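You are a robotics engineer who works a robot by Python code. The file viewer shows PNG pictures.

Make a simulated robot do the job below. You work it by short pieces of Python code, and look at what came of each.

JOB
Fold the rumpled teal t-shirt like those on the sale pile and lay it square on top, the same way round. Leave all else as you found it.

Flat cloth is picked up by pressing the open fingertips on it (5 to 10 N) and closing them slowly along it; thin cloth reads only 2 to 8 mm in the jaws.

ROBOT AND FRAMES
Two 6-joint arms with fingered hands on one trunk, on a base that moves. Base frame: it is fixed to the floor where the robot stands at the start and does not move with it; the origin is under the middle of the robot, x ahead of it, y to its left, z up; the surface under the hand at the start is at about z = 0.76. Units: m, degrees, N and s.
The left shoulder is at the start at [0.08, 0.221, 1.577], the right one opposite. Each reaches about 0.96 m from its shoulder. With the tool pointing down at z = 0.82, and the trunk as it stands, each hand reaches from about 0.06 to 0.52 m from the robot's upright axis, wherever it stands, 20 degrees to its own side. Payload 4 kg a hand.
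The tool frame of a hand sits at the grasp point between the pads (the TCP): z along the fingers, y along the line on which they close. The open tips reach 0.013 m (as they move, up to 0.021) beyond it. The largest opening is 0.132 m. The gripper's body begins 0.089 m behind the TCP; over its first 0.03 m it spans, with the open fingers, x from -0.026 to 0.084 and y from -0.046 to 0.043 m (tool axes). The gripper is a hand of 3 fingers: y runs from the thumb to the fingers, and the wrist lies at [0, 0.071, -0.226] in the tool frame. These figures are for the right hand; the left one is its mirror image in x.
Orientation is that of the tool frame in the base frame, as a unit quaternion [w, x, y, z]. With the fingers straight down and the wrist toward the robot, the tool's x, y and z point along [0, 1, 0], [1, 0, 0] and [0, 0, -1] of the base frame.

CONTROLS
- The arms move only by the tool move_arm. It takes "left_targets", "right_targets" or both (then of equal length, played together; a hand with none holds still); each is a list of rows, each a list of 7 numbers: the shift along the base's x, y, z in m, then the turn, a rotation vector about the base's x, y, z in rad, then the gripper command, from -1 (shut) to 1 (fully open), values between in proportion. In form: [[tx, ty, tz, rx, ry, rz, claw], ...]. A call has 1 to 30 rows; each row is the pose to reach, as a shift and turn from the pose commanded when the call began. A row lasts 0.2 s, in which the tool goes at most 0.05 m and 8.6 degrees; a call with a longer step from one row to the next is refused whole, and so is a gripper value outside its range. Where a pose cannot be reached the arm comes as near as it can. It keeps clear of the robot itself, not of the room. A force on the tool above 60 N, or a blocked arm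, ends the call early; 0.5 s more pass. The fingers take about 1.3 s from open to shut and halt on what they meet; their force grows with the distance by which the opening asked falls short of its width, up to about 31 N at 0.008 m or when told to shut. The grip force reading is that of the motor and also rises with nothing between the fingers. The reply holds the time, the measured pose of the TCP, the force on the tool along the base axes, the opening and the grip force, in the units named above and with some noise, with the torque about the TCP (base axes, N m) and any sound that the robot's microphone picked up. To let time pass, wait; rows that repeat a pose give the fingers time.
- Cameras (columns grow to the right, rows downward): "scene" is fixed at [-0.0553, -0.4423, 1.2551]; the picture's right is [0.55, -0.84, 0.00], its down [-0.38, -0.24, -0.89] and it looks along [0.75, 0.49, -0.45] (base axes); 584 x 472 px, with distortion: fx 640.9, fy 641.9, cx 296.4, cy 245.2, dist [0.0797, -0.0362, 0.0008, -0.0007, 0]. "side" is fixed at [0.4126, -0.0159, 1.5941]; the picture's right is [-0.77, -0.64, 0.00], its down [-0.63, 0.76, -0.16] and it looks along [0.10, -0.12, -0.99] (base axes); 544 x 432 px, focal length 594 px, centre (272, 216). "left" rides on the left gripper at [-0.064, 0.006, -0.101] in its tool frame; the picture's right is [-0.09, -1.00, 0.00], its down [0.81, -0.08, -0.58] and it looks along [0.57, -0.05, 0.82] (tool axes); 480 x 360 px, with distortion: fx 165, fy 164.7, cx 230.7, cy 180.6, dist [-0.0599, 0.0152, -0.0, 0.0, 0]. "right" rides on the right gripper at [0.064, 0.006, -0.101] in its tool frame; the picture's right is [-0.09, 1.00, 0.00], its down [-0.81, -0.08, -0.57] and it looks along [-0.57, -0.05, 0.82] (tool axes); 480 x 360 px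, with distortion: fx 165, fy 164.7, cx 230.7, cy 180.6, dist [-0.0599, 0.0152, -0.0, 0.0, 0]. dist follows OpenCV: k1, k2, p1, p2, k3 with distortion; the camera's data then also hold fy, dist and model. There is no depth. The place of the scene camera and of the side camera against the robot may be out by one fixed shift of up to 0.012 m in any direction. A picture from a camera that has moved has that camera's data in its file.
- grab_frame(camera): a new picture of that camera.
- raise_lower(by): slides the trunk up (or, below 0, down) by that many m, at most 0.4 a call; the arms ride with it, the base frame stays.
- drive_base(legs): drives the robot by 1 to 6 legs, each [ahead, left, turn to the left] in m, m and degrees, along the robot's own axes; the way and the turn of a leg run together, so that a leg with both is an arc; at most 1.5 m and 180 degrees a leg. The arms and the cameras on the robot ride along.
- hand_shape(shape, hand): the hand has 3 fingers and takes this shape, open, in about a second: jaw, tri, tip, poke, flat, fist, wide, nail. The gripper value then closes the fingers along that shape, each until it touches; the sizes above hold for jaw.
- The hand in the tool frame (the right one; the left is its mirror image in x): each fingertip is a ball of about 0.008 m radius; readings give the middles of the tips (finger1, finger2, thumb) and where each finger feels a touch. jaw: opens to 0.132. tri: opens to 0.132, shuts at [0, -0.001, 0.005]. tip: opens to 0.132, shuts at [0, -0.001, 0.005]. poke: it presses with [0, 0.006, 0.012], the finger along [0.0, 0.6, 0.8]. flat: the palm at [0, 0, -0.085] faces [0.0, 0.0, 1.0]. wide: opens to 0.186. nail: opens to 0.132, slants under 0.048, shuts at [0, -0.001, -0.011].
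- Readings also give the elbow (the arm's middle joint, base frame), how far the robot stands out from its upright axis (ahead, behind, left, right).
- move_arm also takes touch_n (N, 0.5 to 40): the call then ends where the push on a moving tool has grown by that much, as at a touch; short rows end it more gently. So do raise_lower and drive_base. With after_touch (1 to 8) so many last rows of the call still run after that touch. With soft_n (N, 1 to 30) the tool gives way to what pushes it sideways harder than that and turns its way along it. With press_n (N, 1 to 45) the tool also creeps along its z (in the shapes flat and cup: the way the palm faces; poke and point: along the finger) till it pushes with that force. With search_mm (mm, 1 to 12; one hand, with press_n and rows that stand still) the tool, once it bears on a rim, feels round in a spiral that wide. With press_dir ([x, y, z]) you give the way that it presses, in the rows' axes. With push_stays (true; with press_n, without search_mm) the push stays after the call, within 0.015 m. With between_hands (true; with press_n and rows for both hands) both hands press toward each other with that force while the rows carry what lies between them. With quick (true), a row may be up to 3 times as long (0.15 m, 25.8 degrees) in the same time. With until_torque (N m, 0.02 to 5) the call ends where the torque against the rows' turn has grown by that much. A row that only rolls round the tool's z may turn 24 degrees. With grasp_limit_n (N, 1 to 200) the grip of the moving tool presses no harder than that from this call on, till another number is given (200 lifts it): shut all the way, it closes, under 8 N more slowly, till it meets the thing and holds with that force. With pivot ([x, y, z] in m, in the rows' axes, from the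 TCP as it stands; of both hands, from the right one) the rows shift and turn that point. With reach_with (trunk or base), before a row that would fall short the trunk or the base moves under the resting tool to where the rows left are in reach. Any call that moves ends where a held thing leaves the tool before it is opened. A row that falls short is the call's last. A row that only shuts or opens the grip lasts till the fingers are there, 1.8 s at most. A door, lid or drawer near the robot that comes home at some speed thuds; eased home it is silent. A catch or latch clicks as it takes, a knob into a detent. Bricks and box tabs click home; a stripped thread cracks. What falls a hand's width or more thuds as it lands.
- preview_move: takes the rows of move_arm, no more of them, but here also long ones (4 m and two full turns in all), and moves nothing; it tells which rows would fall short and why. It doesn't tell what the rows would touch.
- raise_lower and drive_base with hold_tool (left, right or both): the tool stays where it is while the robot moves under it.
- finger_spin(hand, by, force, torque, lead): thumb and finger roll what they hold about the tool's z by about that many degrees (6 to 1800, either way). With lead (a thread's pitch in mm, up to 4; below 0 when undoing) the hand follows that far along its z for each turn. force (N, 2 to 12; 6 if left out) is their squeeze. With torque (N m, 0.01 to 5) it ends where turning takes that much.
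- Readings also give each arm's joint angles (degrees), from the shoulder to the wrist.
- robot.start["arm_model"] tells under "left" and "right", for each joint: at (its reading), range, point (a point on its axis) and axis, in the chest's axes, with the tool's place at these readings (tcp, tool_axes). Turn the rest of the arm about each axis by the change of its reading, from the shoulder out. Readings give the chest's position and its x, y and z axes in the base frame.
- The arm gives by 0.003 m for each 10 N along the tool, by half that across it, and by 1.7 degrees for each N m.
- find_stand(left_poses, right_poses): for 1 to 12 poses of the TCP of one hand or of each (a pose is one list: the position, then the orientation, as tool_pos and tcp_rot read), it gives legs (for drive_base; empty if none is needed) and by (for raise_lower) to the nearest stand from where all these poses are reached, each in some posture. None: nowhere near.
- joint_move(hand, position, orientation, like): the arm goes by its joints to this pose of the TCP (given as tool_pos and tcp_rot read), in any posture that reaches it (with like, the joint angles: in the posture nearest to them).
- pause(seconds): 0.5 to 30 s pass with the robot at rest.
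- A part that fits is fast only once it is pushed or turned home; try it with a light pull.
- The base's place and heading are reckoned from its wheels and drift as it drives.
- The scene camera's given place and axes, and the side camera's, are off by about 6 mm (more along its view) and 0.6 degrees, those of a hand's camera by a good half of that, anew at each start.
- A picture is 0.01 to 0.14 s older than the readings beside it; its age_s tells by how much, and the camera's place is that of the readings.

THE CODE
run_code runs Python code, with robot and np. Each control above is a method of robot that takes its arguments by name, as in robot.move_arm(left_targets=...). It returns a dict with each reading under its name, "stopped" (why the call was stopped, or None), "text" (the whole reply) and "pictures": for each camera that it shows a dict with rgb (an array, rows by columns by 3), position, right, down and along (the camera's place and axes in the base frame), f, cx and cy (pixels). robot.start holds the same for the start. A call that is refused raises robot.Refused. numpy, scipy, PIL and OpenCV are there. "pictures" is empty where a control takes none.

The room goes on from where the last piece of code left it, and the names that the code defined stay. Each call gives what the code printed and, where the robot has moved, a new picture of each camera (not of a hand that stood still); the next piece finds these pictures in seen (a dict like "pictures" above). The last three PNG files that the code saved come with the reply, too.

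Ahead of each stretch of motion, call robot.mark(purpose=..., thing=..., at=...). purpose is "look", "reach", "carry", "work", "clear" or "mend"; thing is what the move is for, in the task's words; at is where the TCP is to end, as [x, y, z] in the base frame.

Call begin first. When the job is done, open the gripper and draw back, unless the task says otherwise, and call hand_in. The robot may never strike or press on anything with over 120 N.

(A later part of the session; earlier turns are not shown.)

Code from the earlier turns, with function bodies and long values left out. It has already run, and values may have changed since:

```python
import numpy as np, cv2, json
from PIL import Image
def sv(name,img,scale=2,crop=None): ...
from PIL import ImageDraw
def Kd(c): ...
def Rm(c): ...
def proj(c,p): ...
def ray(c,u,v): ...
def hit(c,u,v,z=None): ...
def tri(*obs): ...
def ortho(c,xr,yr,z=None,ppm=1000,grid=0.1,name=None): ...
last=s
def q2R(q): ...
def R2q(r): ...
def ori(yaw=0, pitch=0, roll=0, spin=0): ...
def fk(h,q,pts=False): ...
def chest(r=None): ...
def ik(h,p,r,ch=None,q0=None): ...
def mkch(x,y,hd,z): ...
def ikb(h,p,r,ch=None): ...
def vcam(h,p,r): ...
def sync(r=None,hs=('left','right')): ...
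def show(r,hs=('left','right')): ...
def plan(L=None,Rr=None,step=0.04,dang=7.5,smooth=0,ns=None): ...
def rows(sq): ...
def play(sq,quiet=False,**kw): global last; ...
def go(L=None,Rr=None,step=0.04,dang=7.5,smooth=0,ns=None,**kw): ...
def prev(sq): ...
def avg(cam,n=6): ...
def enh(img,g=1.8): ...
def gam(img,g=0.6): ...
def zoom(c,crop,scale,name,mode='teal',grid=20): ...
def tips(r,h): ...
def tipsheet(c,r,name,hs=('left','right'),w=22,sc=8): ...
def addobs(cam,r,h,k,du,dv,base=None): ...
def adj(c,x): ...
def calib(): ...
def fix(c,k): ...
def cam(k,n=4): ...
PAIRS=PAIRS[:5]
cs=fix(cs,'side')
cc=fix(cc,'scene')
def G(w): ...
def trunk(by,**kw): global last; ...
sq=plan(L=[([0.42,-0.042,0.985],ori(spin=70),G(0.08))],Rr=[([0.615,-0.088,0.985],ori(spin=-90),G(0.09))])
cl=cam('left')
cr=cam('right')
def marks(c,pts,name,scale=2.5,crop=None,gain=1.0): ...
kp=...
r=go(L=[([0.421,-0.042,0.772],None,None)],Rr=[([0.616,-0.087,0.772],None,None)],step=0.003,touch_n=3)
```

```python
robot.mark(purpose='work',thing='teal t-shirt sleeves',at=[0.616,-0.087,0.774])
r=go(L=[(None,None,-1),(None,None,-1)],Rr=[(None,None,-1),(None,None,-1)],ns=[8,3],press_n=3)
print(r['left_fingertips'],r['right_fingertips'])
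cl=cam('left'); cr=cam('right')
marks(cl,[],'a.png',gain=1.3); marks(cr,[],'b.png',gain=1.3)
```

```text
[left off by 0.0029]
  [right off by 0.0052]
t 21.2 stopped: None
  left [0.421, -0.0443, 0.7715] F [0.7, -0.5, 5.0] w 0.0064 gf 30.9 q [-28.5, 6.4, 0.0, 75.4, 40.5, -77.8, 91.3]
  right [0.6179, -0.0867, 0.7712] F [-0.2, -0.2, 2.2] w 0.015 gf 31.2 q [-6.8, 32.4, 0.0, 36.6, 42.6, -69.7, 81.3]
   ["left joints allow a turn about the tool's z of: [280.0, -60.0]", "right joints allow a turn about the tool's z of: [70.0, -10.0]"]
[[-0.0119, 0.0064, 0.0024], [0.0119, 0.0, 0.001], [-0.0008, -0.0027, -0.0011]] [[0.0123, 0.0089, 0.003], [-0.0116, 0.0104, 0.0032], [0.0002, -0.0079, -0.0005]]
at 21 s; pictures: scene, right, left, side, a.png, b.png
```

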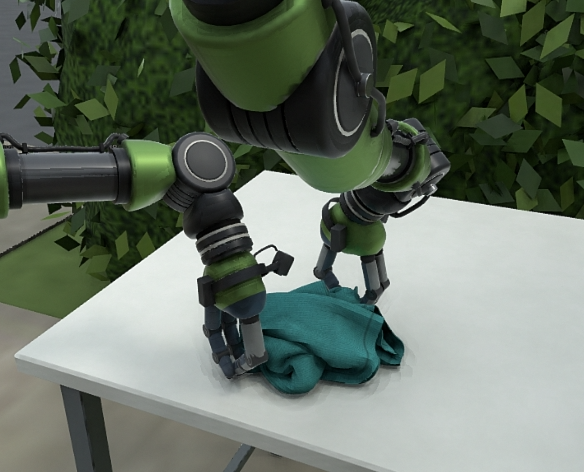

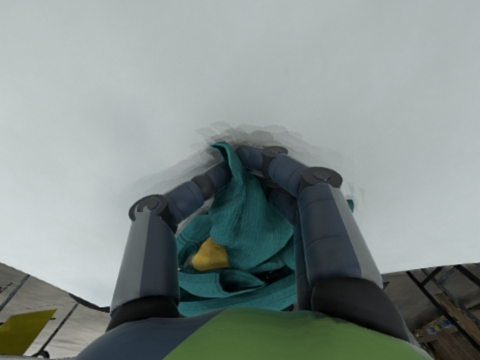

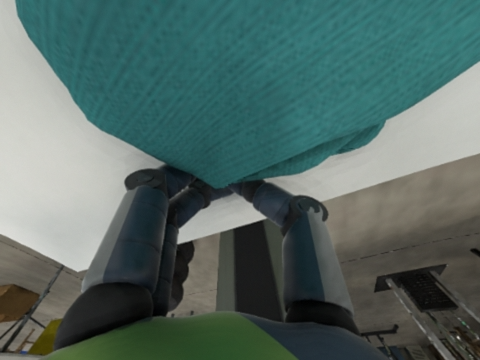

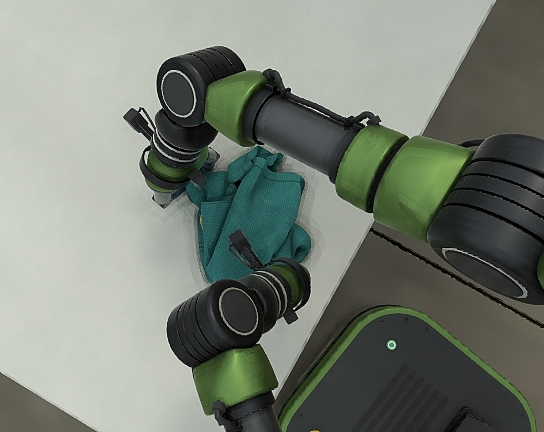

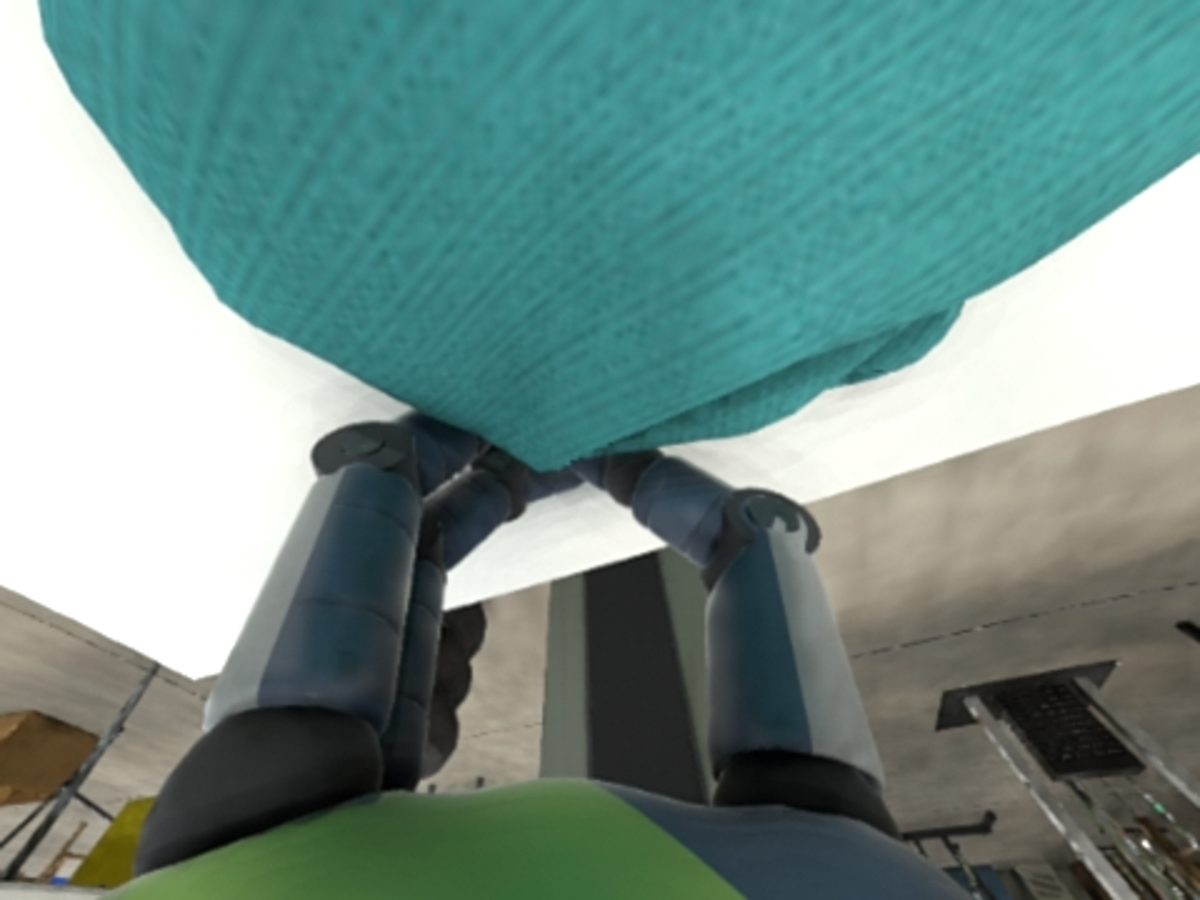

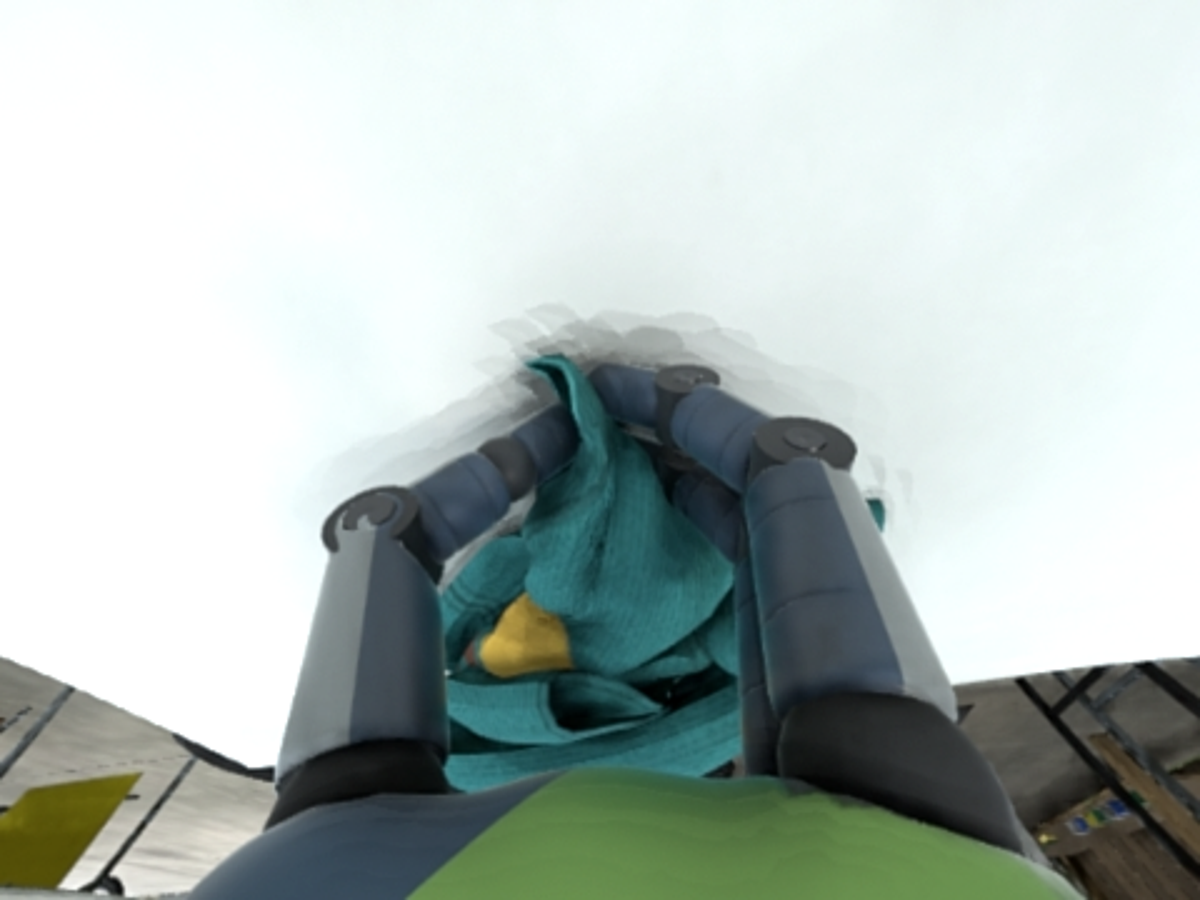

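```python
sq=plan(L=[([0.42,-0.03,0.84],ori(spin=72),-1),([0.45,0.03,0.97],ori(pitch=15,spin=85),-1),([0.49,0.06,1.08],ori(pitch=35,spin=90),-1)],
        Rr=[([0.615,-0.11,0.84],ori(spin=-90),-1),([0.585,-0.2,0.97],ori(pitch=15,spin=-90),-1),([0.55,-0.24,1.08],ori(pitch=35,spin=-90),-1)],step=0.025,smooth=2)
prev(sq)
robot.mark(purpose='work',thing='teal t-shirt: lift and shake out',at=[0.55,-0.24,1.2])
r=play(sq)
if not r['stopped']: r=trunk(0.125)
cl=cam('left'); cr=cam('right')
marks(cl,[],'a.png',gain=1.3); marks(cr,[],'b.png',gain=1.3)
```

```text
15 rows; every row is in reach
left fingertips at the last pose, as now bent (base frame): [[0.502, 0.068, 1.083], [0.481, 0.062, 1.071], [0.49, 0.058, 1.08]]
right fingertips at the last pose, as now bent (base frame): [[0.56, -0.249, 1.084], [0.54, -0.251, 1.07], [0.548, -0.233, 1.079]]
t 24.8 stopped: None
  left [0.4904, 0.059, 1.0814] F [0.6, -7.7, -0.6] w 0.0051 gf 30.9 q [-17.8, -4.5, 0.0, 134.6, 28.7, -86.5, 104.4]
  right [0.5469, -0.2393, 1.08] F [-1.2, 8.9, -0.4] w 0.0137 gf 31.2 q [15.0, 2.9, 0.0, 126.0, 48.8, -100.9, 83.9]
   ["left joints allow a turn about the tool's z of: [40.0, -60.0]", "right joints allow a turn about the tool's z of: [80.0, -20.0]"]
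t 27.0 stopped: None
  left [0.4906, 0.0603, 1.2062] F [-0.3, -8.3, -1.1] w 0.0051 gf 31.6 q [-17.8, -4.6, 0.0, 134.6, 28.7, -86.3, 104.3]
  right [0.5472, -0.2393, 1.2064] F [-0.9, 7.8, 0.3] w 0.0137 gf 31.1 q [14.9, 3.0, 0.0, 125.9, 48.7, -100.9, 83.9]
chest [0.0017, 0.0007, 1.5784]
at 28 s; pictures: scene, right, left, side, a.png, b.png
```

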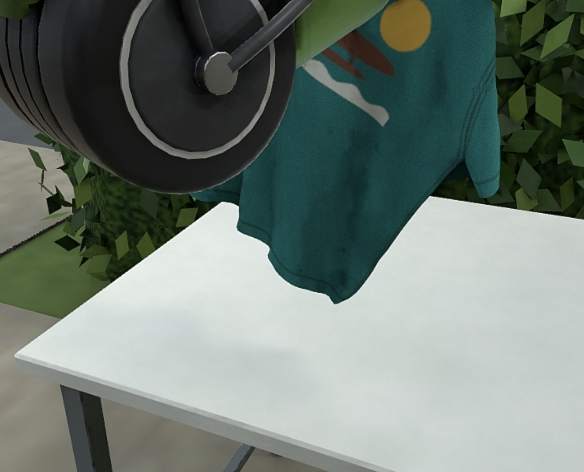

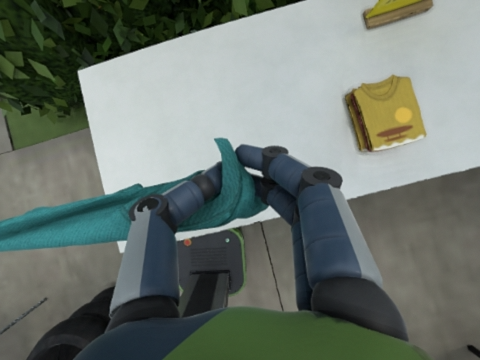

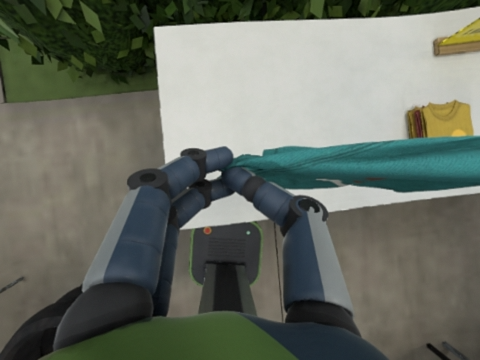

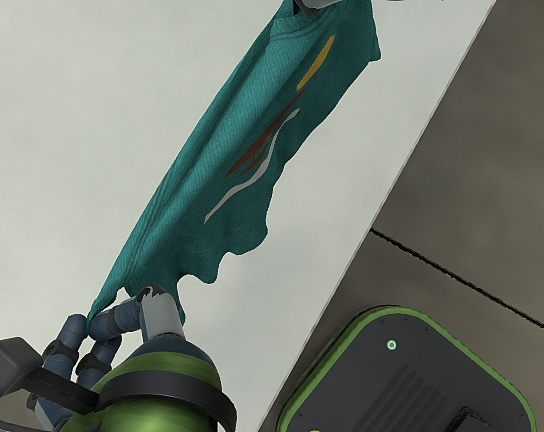

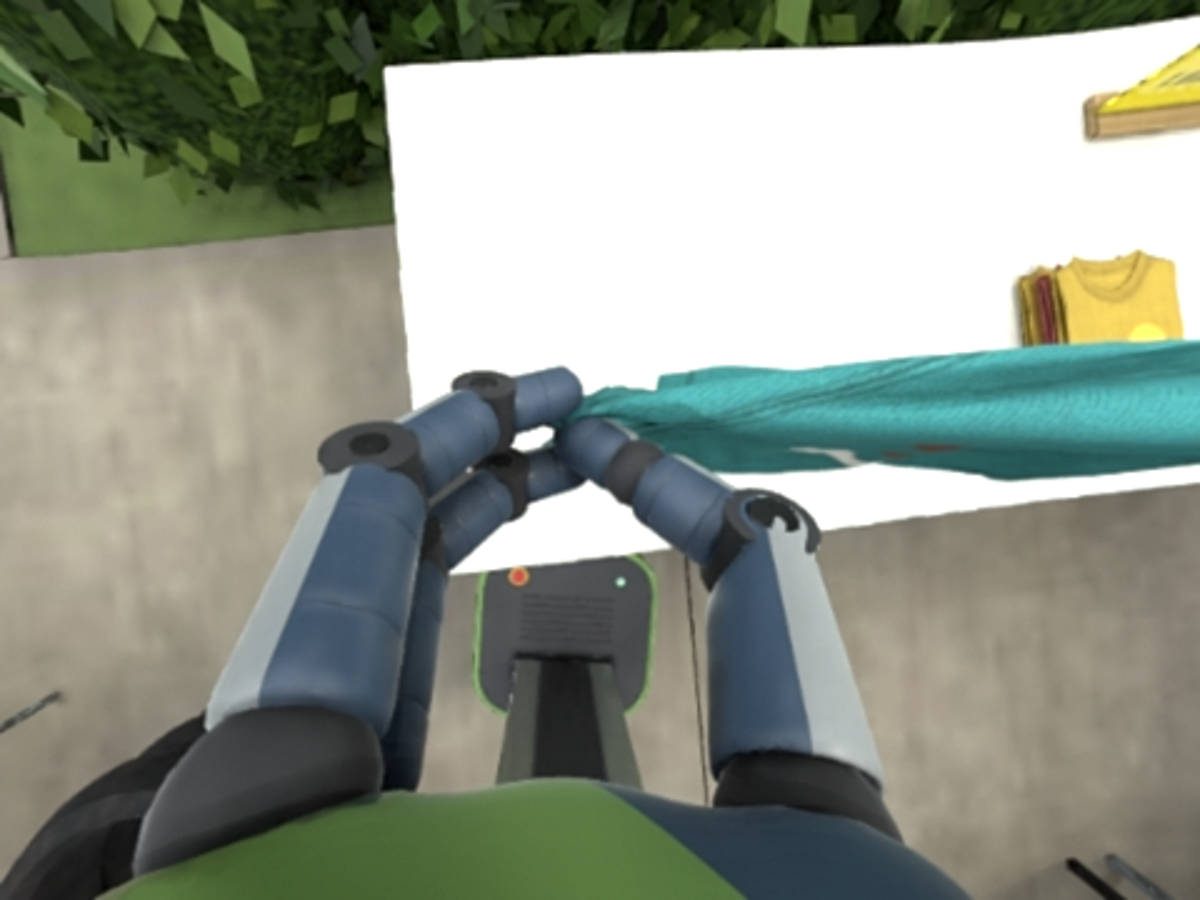

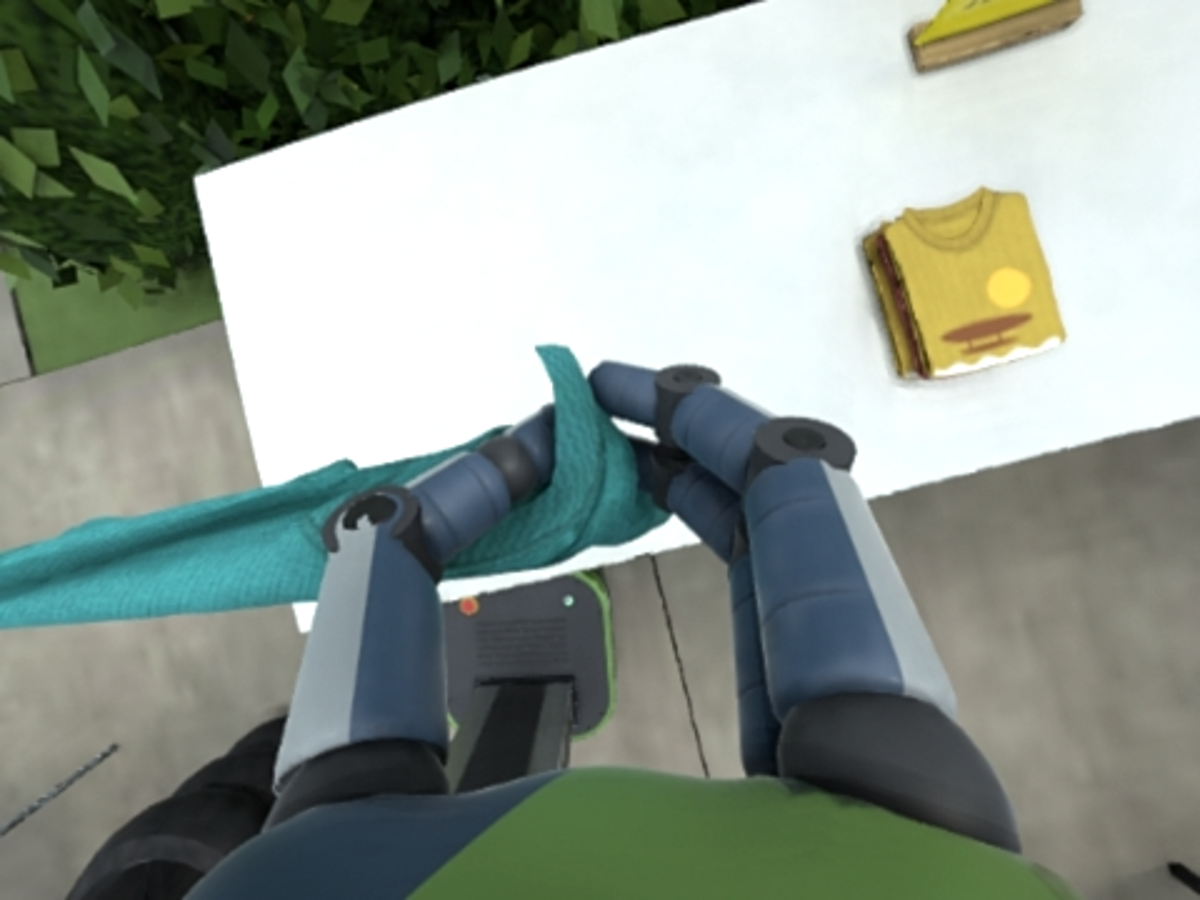

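```python
cs=cam('side'); cc=cam('scene')
pL,pR=np.array(last['left_tool_pos']),np.array(last['right_tool_pos'])
def planeview(c,o,eu,ev,ur,vr,ppm=1500,name=None,gain=1.4,grid=0.05):
    H=int((vr[1]-vr[0])*ppm); W=int((ur[1]-ur[0])*ppm)
    V,U=np.meshgrid(vr[1]-np.arange(H)/ppm,ur[0]+np.arange(W)/ppm,indexing='ij')
    pts=np.array(o)+U.reshape(-1,1)*eu+V.reshape(-1,1)*ev
    uv=proj(c,pts).astype(np.float32)
    im=cv2.remap(c['rgb'],uv[:,0].reshape(H,W),uv[:,1].reshape(H,W),cv2.INTER_CUBIC)
    I=Image.fromarray(np.clip(im*float(gain),0,255).astype(np.uint8)); D=ImageDraw.Draw(I)
    if grid:
      for u in np.arange(np.ceil(ur[0]/grid)*grid,ur[1],grid):
        D.text(((u-ur[0])*ppm-10,2),'%.2f'%u,fill=(255,0,0))
        for v in np.arange(np.ceil(vr[0]/grid)*grid,vr[1],grid):
            x,y=(u-ur[0])*ppm,(vr[1]-v)*ppm; D.line([x-3,y,x+3,y],fill=(255,0,0)); D.line([x,y-3,x,y+3],fill=(255,0,0))
      for v in np.arange(np.ceil(vr[0]/grid)*grid,vr[1],grid): D.text((2,(vr[1]-v)*ppm-5),'%.2f'%v,fill=(255,0,0))
    if name: I.save(name)
    return I
eu=pR-pL; eu[2]=0; eu/=np.linalg.norm(eu)
planeview(cc,pL,eu,np.array([0,0,1.]),(-0.2,0.45),(-0.45,0.05),name='a.png')
zoom(cs,(70,0,400,350),3.2,'b.png')
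zoom(cc,(170,0,520,320),3.2,'c.png')
```

```text
at 28 s; pictures: a.png, b.png, c.png
```

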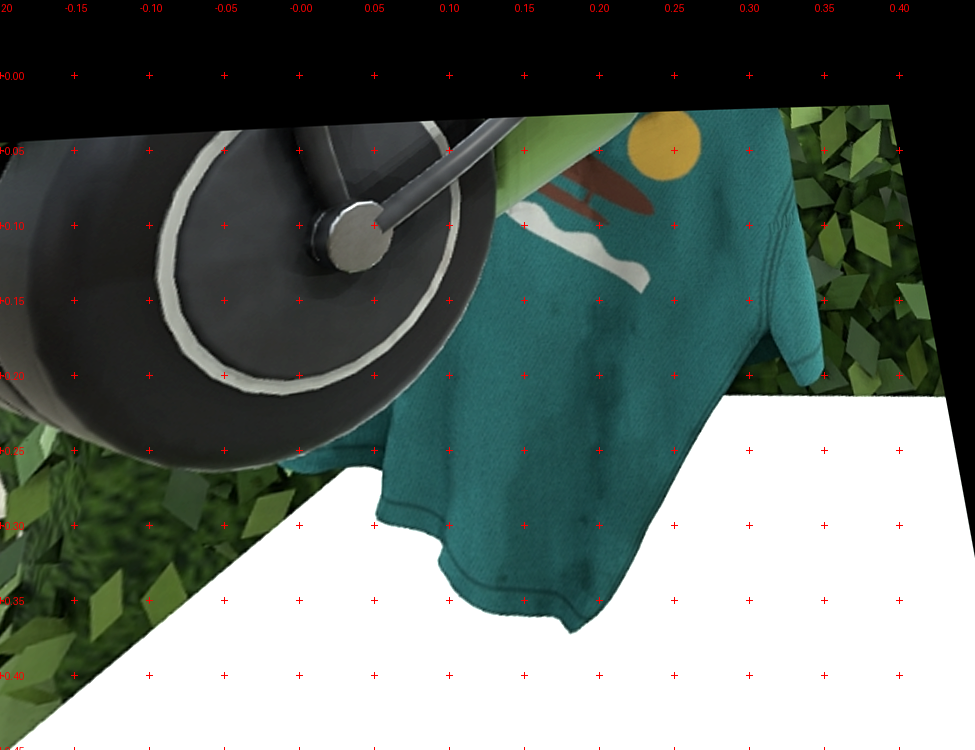

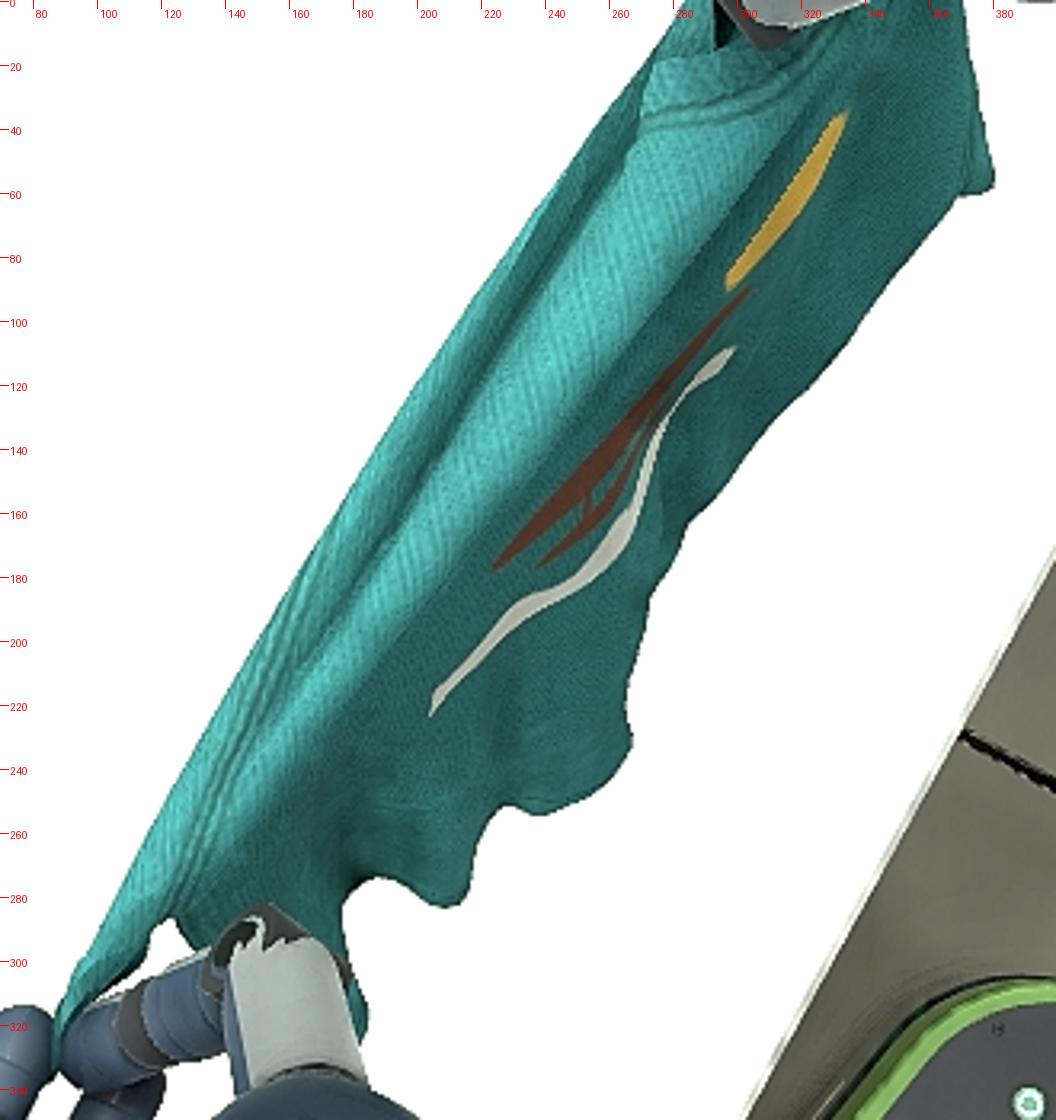

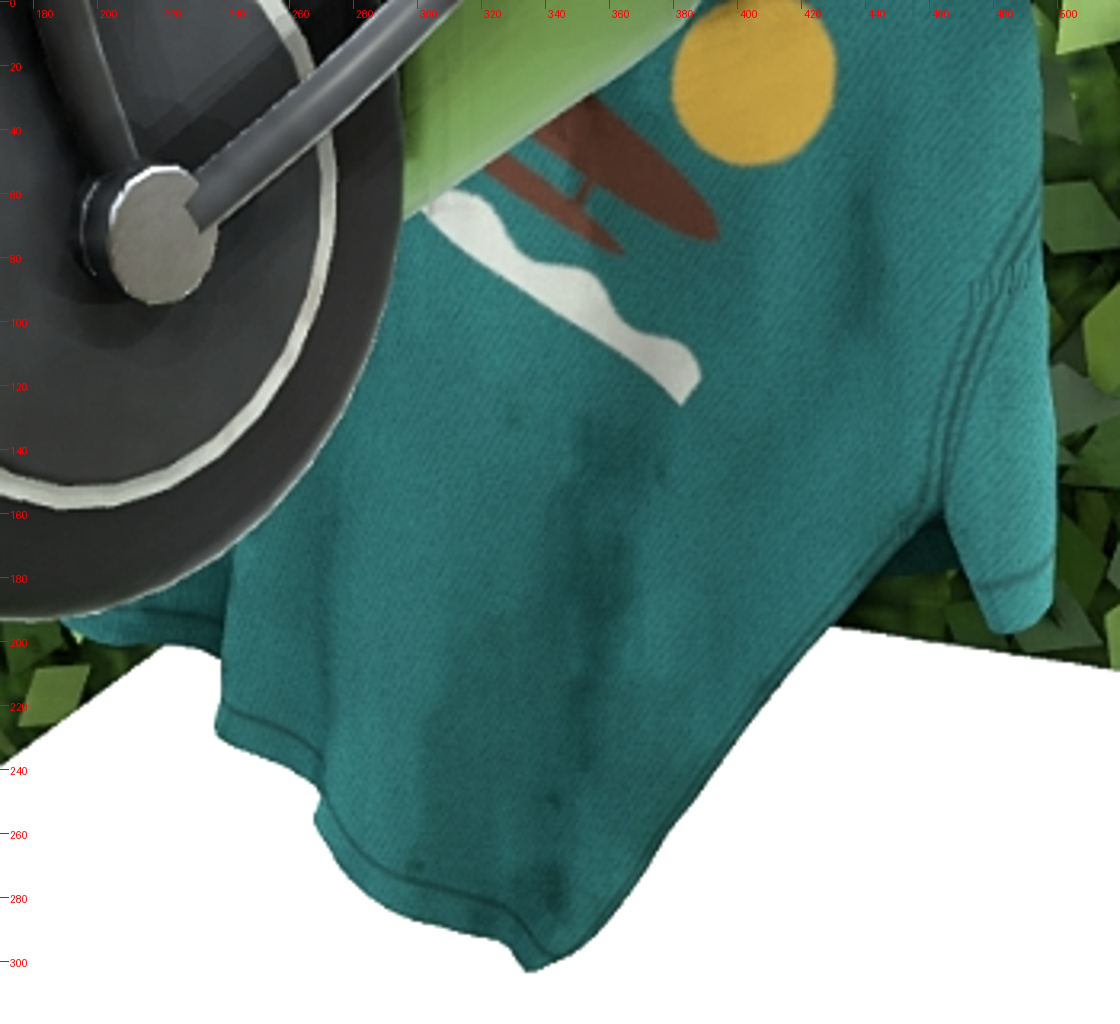

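```python
TH=np.radians(10.0); C0=np.array([0.303,0.215]); EU=np.array([np.cos(TH),np.sin(TH)]); EV=np.array([-np.sin(TH),np.cos(TH)])
def T2B(u,v,z=None):
    p=C0+u*EU+v*EV
    return p if z is None else np.r_[p,z]
def B2T(p): d=np.array(p)[:2]-C0; return np.array([d@EU,d@EV])
zoom(cc,(0,340,280,472),4,'a.png',mode=None)
for px in ((71,440),(86,440),(106,440)):
    print(px,[B2T(hit(cc,*px,z=z)).round(3).tolist() for z in (0.70,0.65,0.6,0.55)])
for ub in (-0.28,-0.24,-0.2):
  b=T2B(ub,-0.43)
  for zc in (1.4,1.32):
    ch=mkch(b[0],b[1],10,zc)
    print(ub,zc,'Lfar',ikb('left',T2B(0.50,-0.40,0.77),ori(yaw=10,spin=125),ch),'Lhem',ikb('left',T2B(0.36,-0.16,0.77),ori(yaw=10,spin=125),ch)[1],
      'Rsl',ikb('right',T2B(0.27,-0.62,0.77),ori(yaw=10,spin=-55),ch)[1],'Rnear',ikb('right',T2B(0.06,-0.27,0.77),ori(yaw=10,spin=-55),ch)[1],ikb('right',T2B(0.06,-0.27,0.77),ori(yaw=10,spin=125),ch)[1])
```

```text
(71, 440) [[-0.043, -0.113], [-0.005, -0.07], [0.033, -0.027], [0.071, 0.016]]
(86, 440) [[-0.036, -0.129], [0.002, -0.088], [0.041, -0.046], [0.079, -0.005]]
(106, 440) [[-0.027, -0.151], [0.012, -0.111], [0.052, -0.072], [0.091, -0.032]]
-0.28 1.4 Lfar (array([-12.,  51.,   0.,  12.,  48., -33., 102.]), 53.4) Lhem 0.0 Rsl 0.0 Rnear 0.0 0.0
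-0.28 1.32 Lfar (array([-12.,  58.,   0.,  12.,  40., -42., 113.]), 22.3) Lhem 0.0 Rsl 19.9 Rnear 0.0 1.8
-0.24 1.4 Lfar (array([-12.,  51.,   0.,  12.,  46., -35., 106.]), 27.0) Lhem 0.0 Rsl 0.0 Rnear 0.0 0.0
-0.24 1.32 Lfar (array([-12.,  51.,   0.,  26.,  35., -50., 121.]), 0.0) Lhem 0.0 Rsl 28.2 Rnear 0.0 15.0
-0.2 1.4 Lfar (array([-13.,  50.,   0.,  12.,  44., -39., 109.]), 1.5) Lhem 0.0 Rsl 0.0 Rnear 0.0 0.0
-0.2 1.32 Lfar (array([-13.,  37.,   0.,  50.,  30., -60., 129.]), 0.0) Lhem 0.0 Rsl 33.3 Rnear 0.0 27.3
at 28 s; pictures: a.png
```

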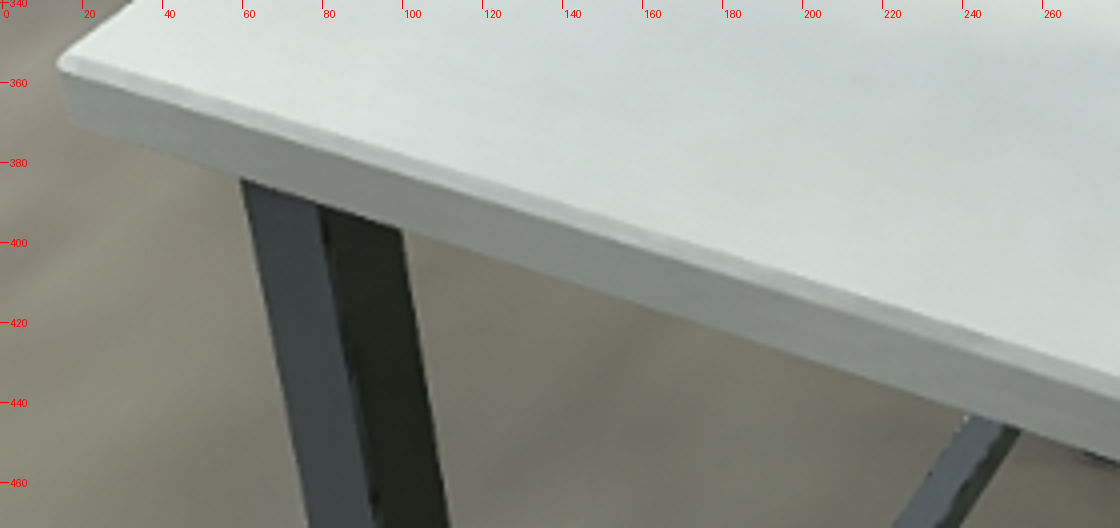

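```python
def drive(legs,**kw):
    global last
    r=robot.drive_base(legs=legs,**kw); last=r; sync(r); show(r); print('base',r['robot x, y, heading'],'T',B2T(r['robot x, y, heading'][:2]).round(3),'chest',r['chest position']); return r
robot.mark(purpose='carry',thing='teal t-shirt',at=[0.73,-0.38,1.206])
r=drive([[0.02,-0.22,9.7],[0.12,-0.05,0]])
print(B2T(r['left_tool_pos']),B2T(r['right_tool_pos']))
def O(pitch=0,spin=0,roll=0,yaw=0): return ori(yaw=10+yaw,pitch=pitch,roll=roll,spin=spin)
Lw=[(T2B(0.585,-0.225,1.17),O(45,90),-1),(T2B(0.57,-0.225,1.12),O(45,90),-1),(T2B(0.26,-0.225,0.85),O(30,90),-1),(T2B(0.125,-0.225,0.788),O(20,90),-1)]
Rw=[(T2B(0.615,-0.516,1.17),O(45,-90),-1),(T2B(0.60,-0.516,1.12),O(45,-90),-1),(T2B(0.29,-0.516,0.85),O(30,-90),-1),(T2B(0.155,-0.516,0.788),O(20,-90),-1)]
sq=plan(L=Lw,Rr=Rw,step=0.03,smooth=2); prev(sq)
```

```text
t 31.4 stopped: None
  left [0.6365, -0.1078, 1.2077] F [2.2, -7.1, -0.7] w 0.0051 gf 30.6 q [-17.8, -4.6, 0.0, 134.8, 28.7, -86.5, 104.4]
  right [0.7401, -0.3937, 1.2078] F [-1.6, 8.1, -0.7] w 0.0136 gf 31.3 q [15.0, 2.9, 0.0, 126.1, 48.8, -101.0, 84.0]
base [0.166, -0.2485, 9.2] T [-0.215 -0.433] chest [0.1645, -0.245, 1.578]
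[ 0.27237975 -0.37580761] [ 0.32475982 -0.6753541 ]
33 rows; every row is in reach
left fingertips at the last pose, as now bent (base frame): [[0.477, 0.023, 0.788], [0.455, 0.014, 0.782], [0.466, 0.013, 0.788]]
right fingertips at the last pose, as now bent (base frame): [[0.561, -0.272, 0.788], [0.538, -0.275, 0.779], [0.546, -0.258, 0.786]]
at 32 s; pictures: scene, right, left, side
```

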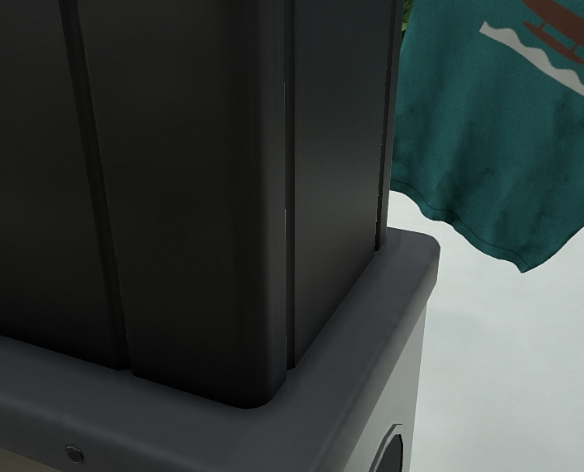

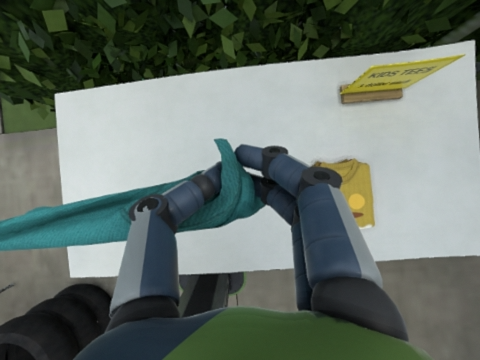

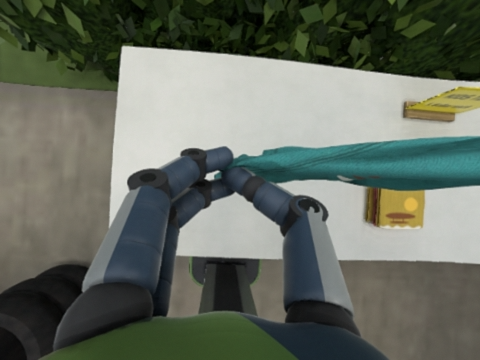

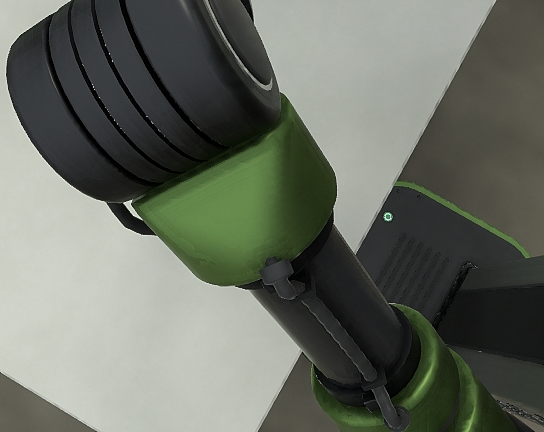

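```python
robot.mark(purpose='work',thing='teal t-shirt: lay it out face down',at=list(T2B(0.155,-0.516,0.788)))
r=go(L=Lw[:1],Rr=Rw[:1],step=0.035)
if not r['stopped']:
    r=go(L=Lw[1:],Rr=Rw[1:],step=0.028,smooth=2)
cl=cam('left'); cr=cam('right'); cs=cam('side')
def tv(c,name,ur=(-0.03,0.65),vr=(-0.8,-0.02),z=0.765,ppm=1400,gain=1.25):
    # top view in table axes: horizontal axis is -v, vertical is u
    return planeview(c,T2B(0,0,z),np.r_[-EV,0],np.r_[EU,0],(-vr[1],-vr[0]),ur,ppm=ppm,name=name,gain=gain)
tv(cs,'a.png'); marks(cl,[],'b.png',gain=1.3); marks(cr,[],'c.png',gain=1.3)
```

```text
t 34.8 stopped: None
  left [0.9187, 0.0973, 1.1678] F [1.5, -4.7, 0.0] w 0.0051 gf 30.8 q [6.5, 30.2, 0.0, 76.1, 46.7, -72.5, 66.4]
  right [1.0, -0.1843, 1.169] F [-0.2, 4.8, 0.2] w 0.0136 gf 30.5 q [-7.1, 36.4, 0.0, 65.5, 41.5, -60.6, 72.7]
   ["left joints allow a turn about the tool's z of: [260.0, -70.0]", "right joints allow a turn about the tool's z of: [60.0, -270.0]"]
t 40.2 stopped: None
  left [0.4655, 0.0163, 0.7882] F [0.9, -4.2, -0.4] w 0.005 gf 31.2 q [17.7, -18.6, 0.0, 77.2, 49.9, -64.5, 40.2]
  right [0.5493, -0.2638, 0.789] F [-0.4, 6.0, 0.3] w 0.0132 gf 31.0 q [-17.3, -13.1, 0.0, 73.2, 53.3, -42.4, 64.2]
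   ["left joints allow a turn about the tool's z of: [260.0, -70.0]", "right joints allow a turn about the tool's z of: [40.0, -300.0]"]
at 40 s; pictures: scene, right, left, side, a.png, b.png, c.png
```

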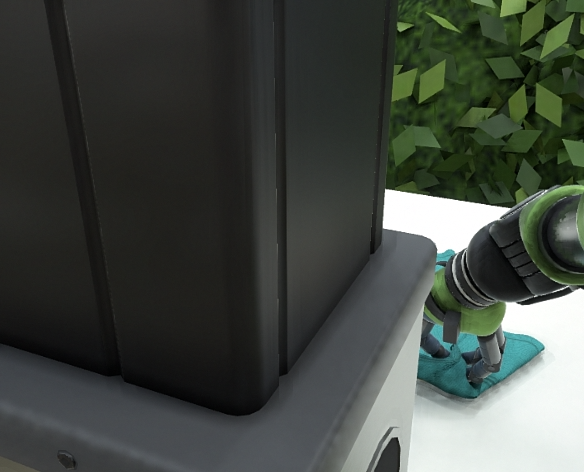

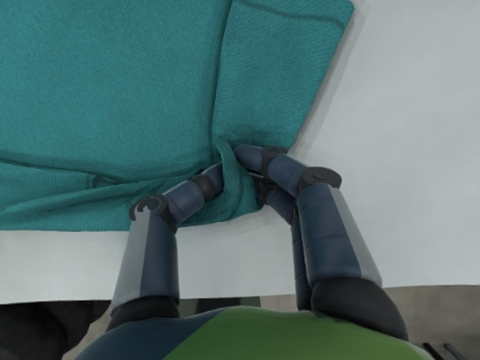

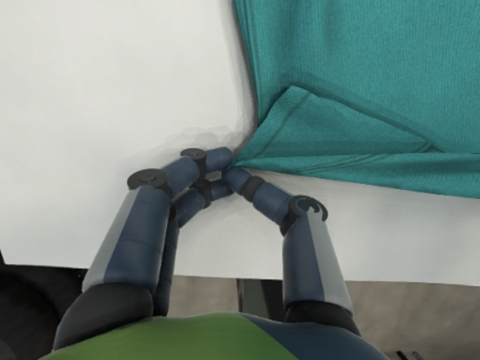

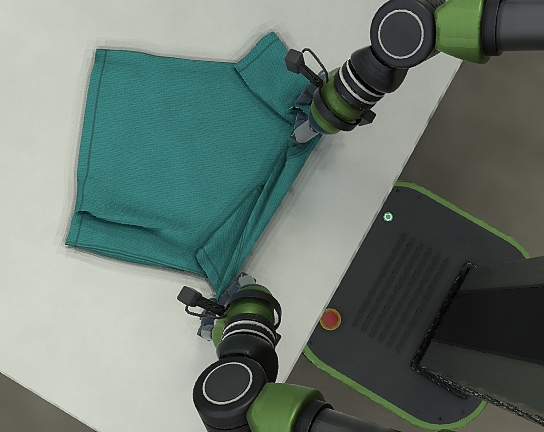

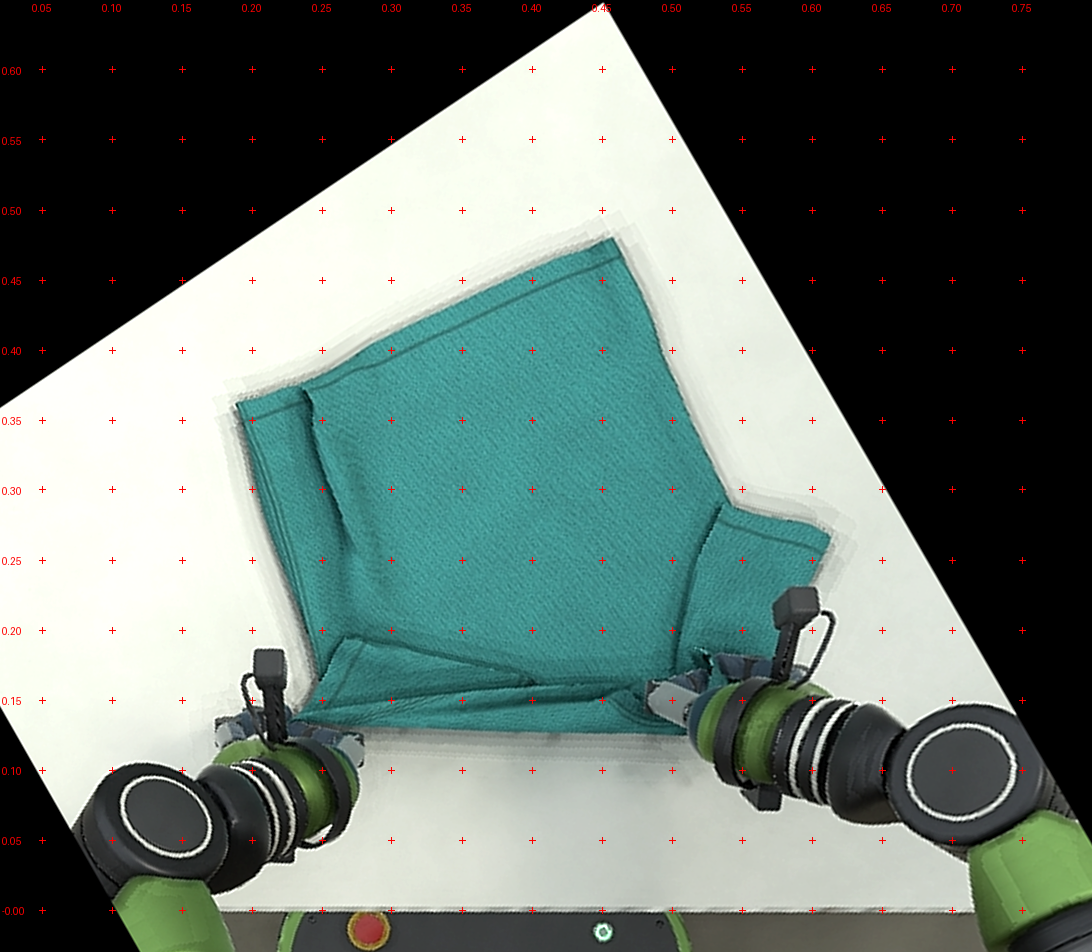

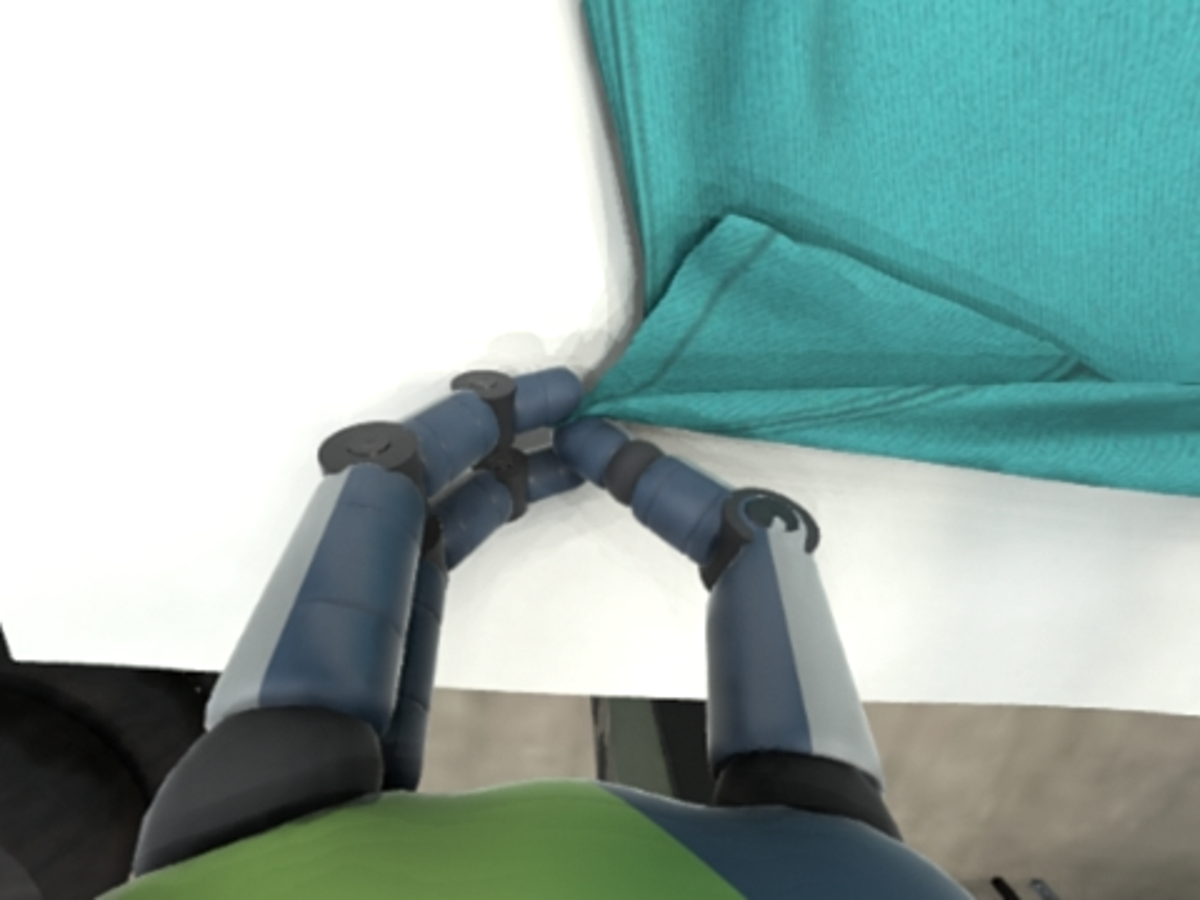

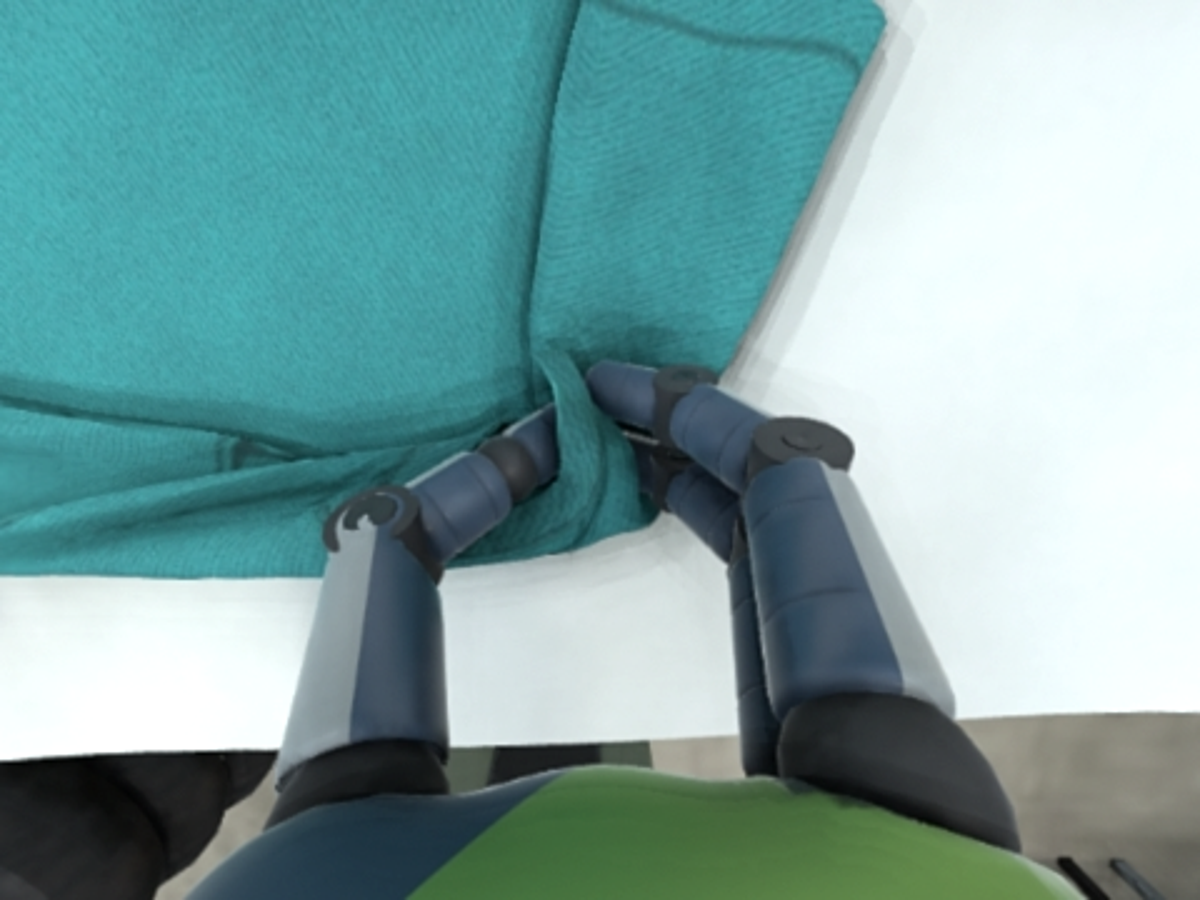

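```python
robot.mark(purpose='work',thing='teal t-shirt: spread the collar',at=list(T2B(0.08,-0.512,0.783)))
r=go(L=[(T2B(0.127,-0.228,0.788),O(15,90),-1),(T2B(0.13,-0.228,0.782),O(10,90),-1)],
     Rr=[(T2B(0.115,-0.514,0.80),O(20,-90),-1),(T2B(0.078,-0.512,0.783),O(25,-90),-1)],step=0.012,smooth=1)
cs=cam('side'); tv(cs,'a.png',ur=(-0.03,0.55),vr=(-0.7,-0.1),ppm=1800)
cl=cam('left'); cr=cam('right')
marks(cl,[],'b.png',gain=1.3); marks(cr,[],'c.png',gain=1.3)
```

```text
t 42.3 stopped: None
  left [0.4693, 0.0132, 0.7805] F [0.2, -4.5, -0.4] w 0.005 gf 31.1 q [13.8, -13.3, 0.0, 74.0, 44.5, -69.2, 53.5]
  right [0.4697, -0.2745, 0.7853] F [0.3, 4.5, 0.4] w 0.0132 gf 31.5 q [-30.0, -23.3, 0.0, 77.8, 62.0, -27.0, 60.1]
   ["left joints allow a turn about the tool's z of: [260.0, -70.0]", "right joints allow a turn about the tool's z of: [20.0, -320.0]"]
at 42 s; pictures: scene, right, left, side, a.png, b.png, c.png
```

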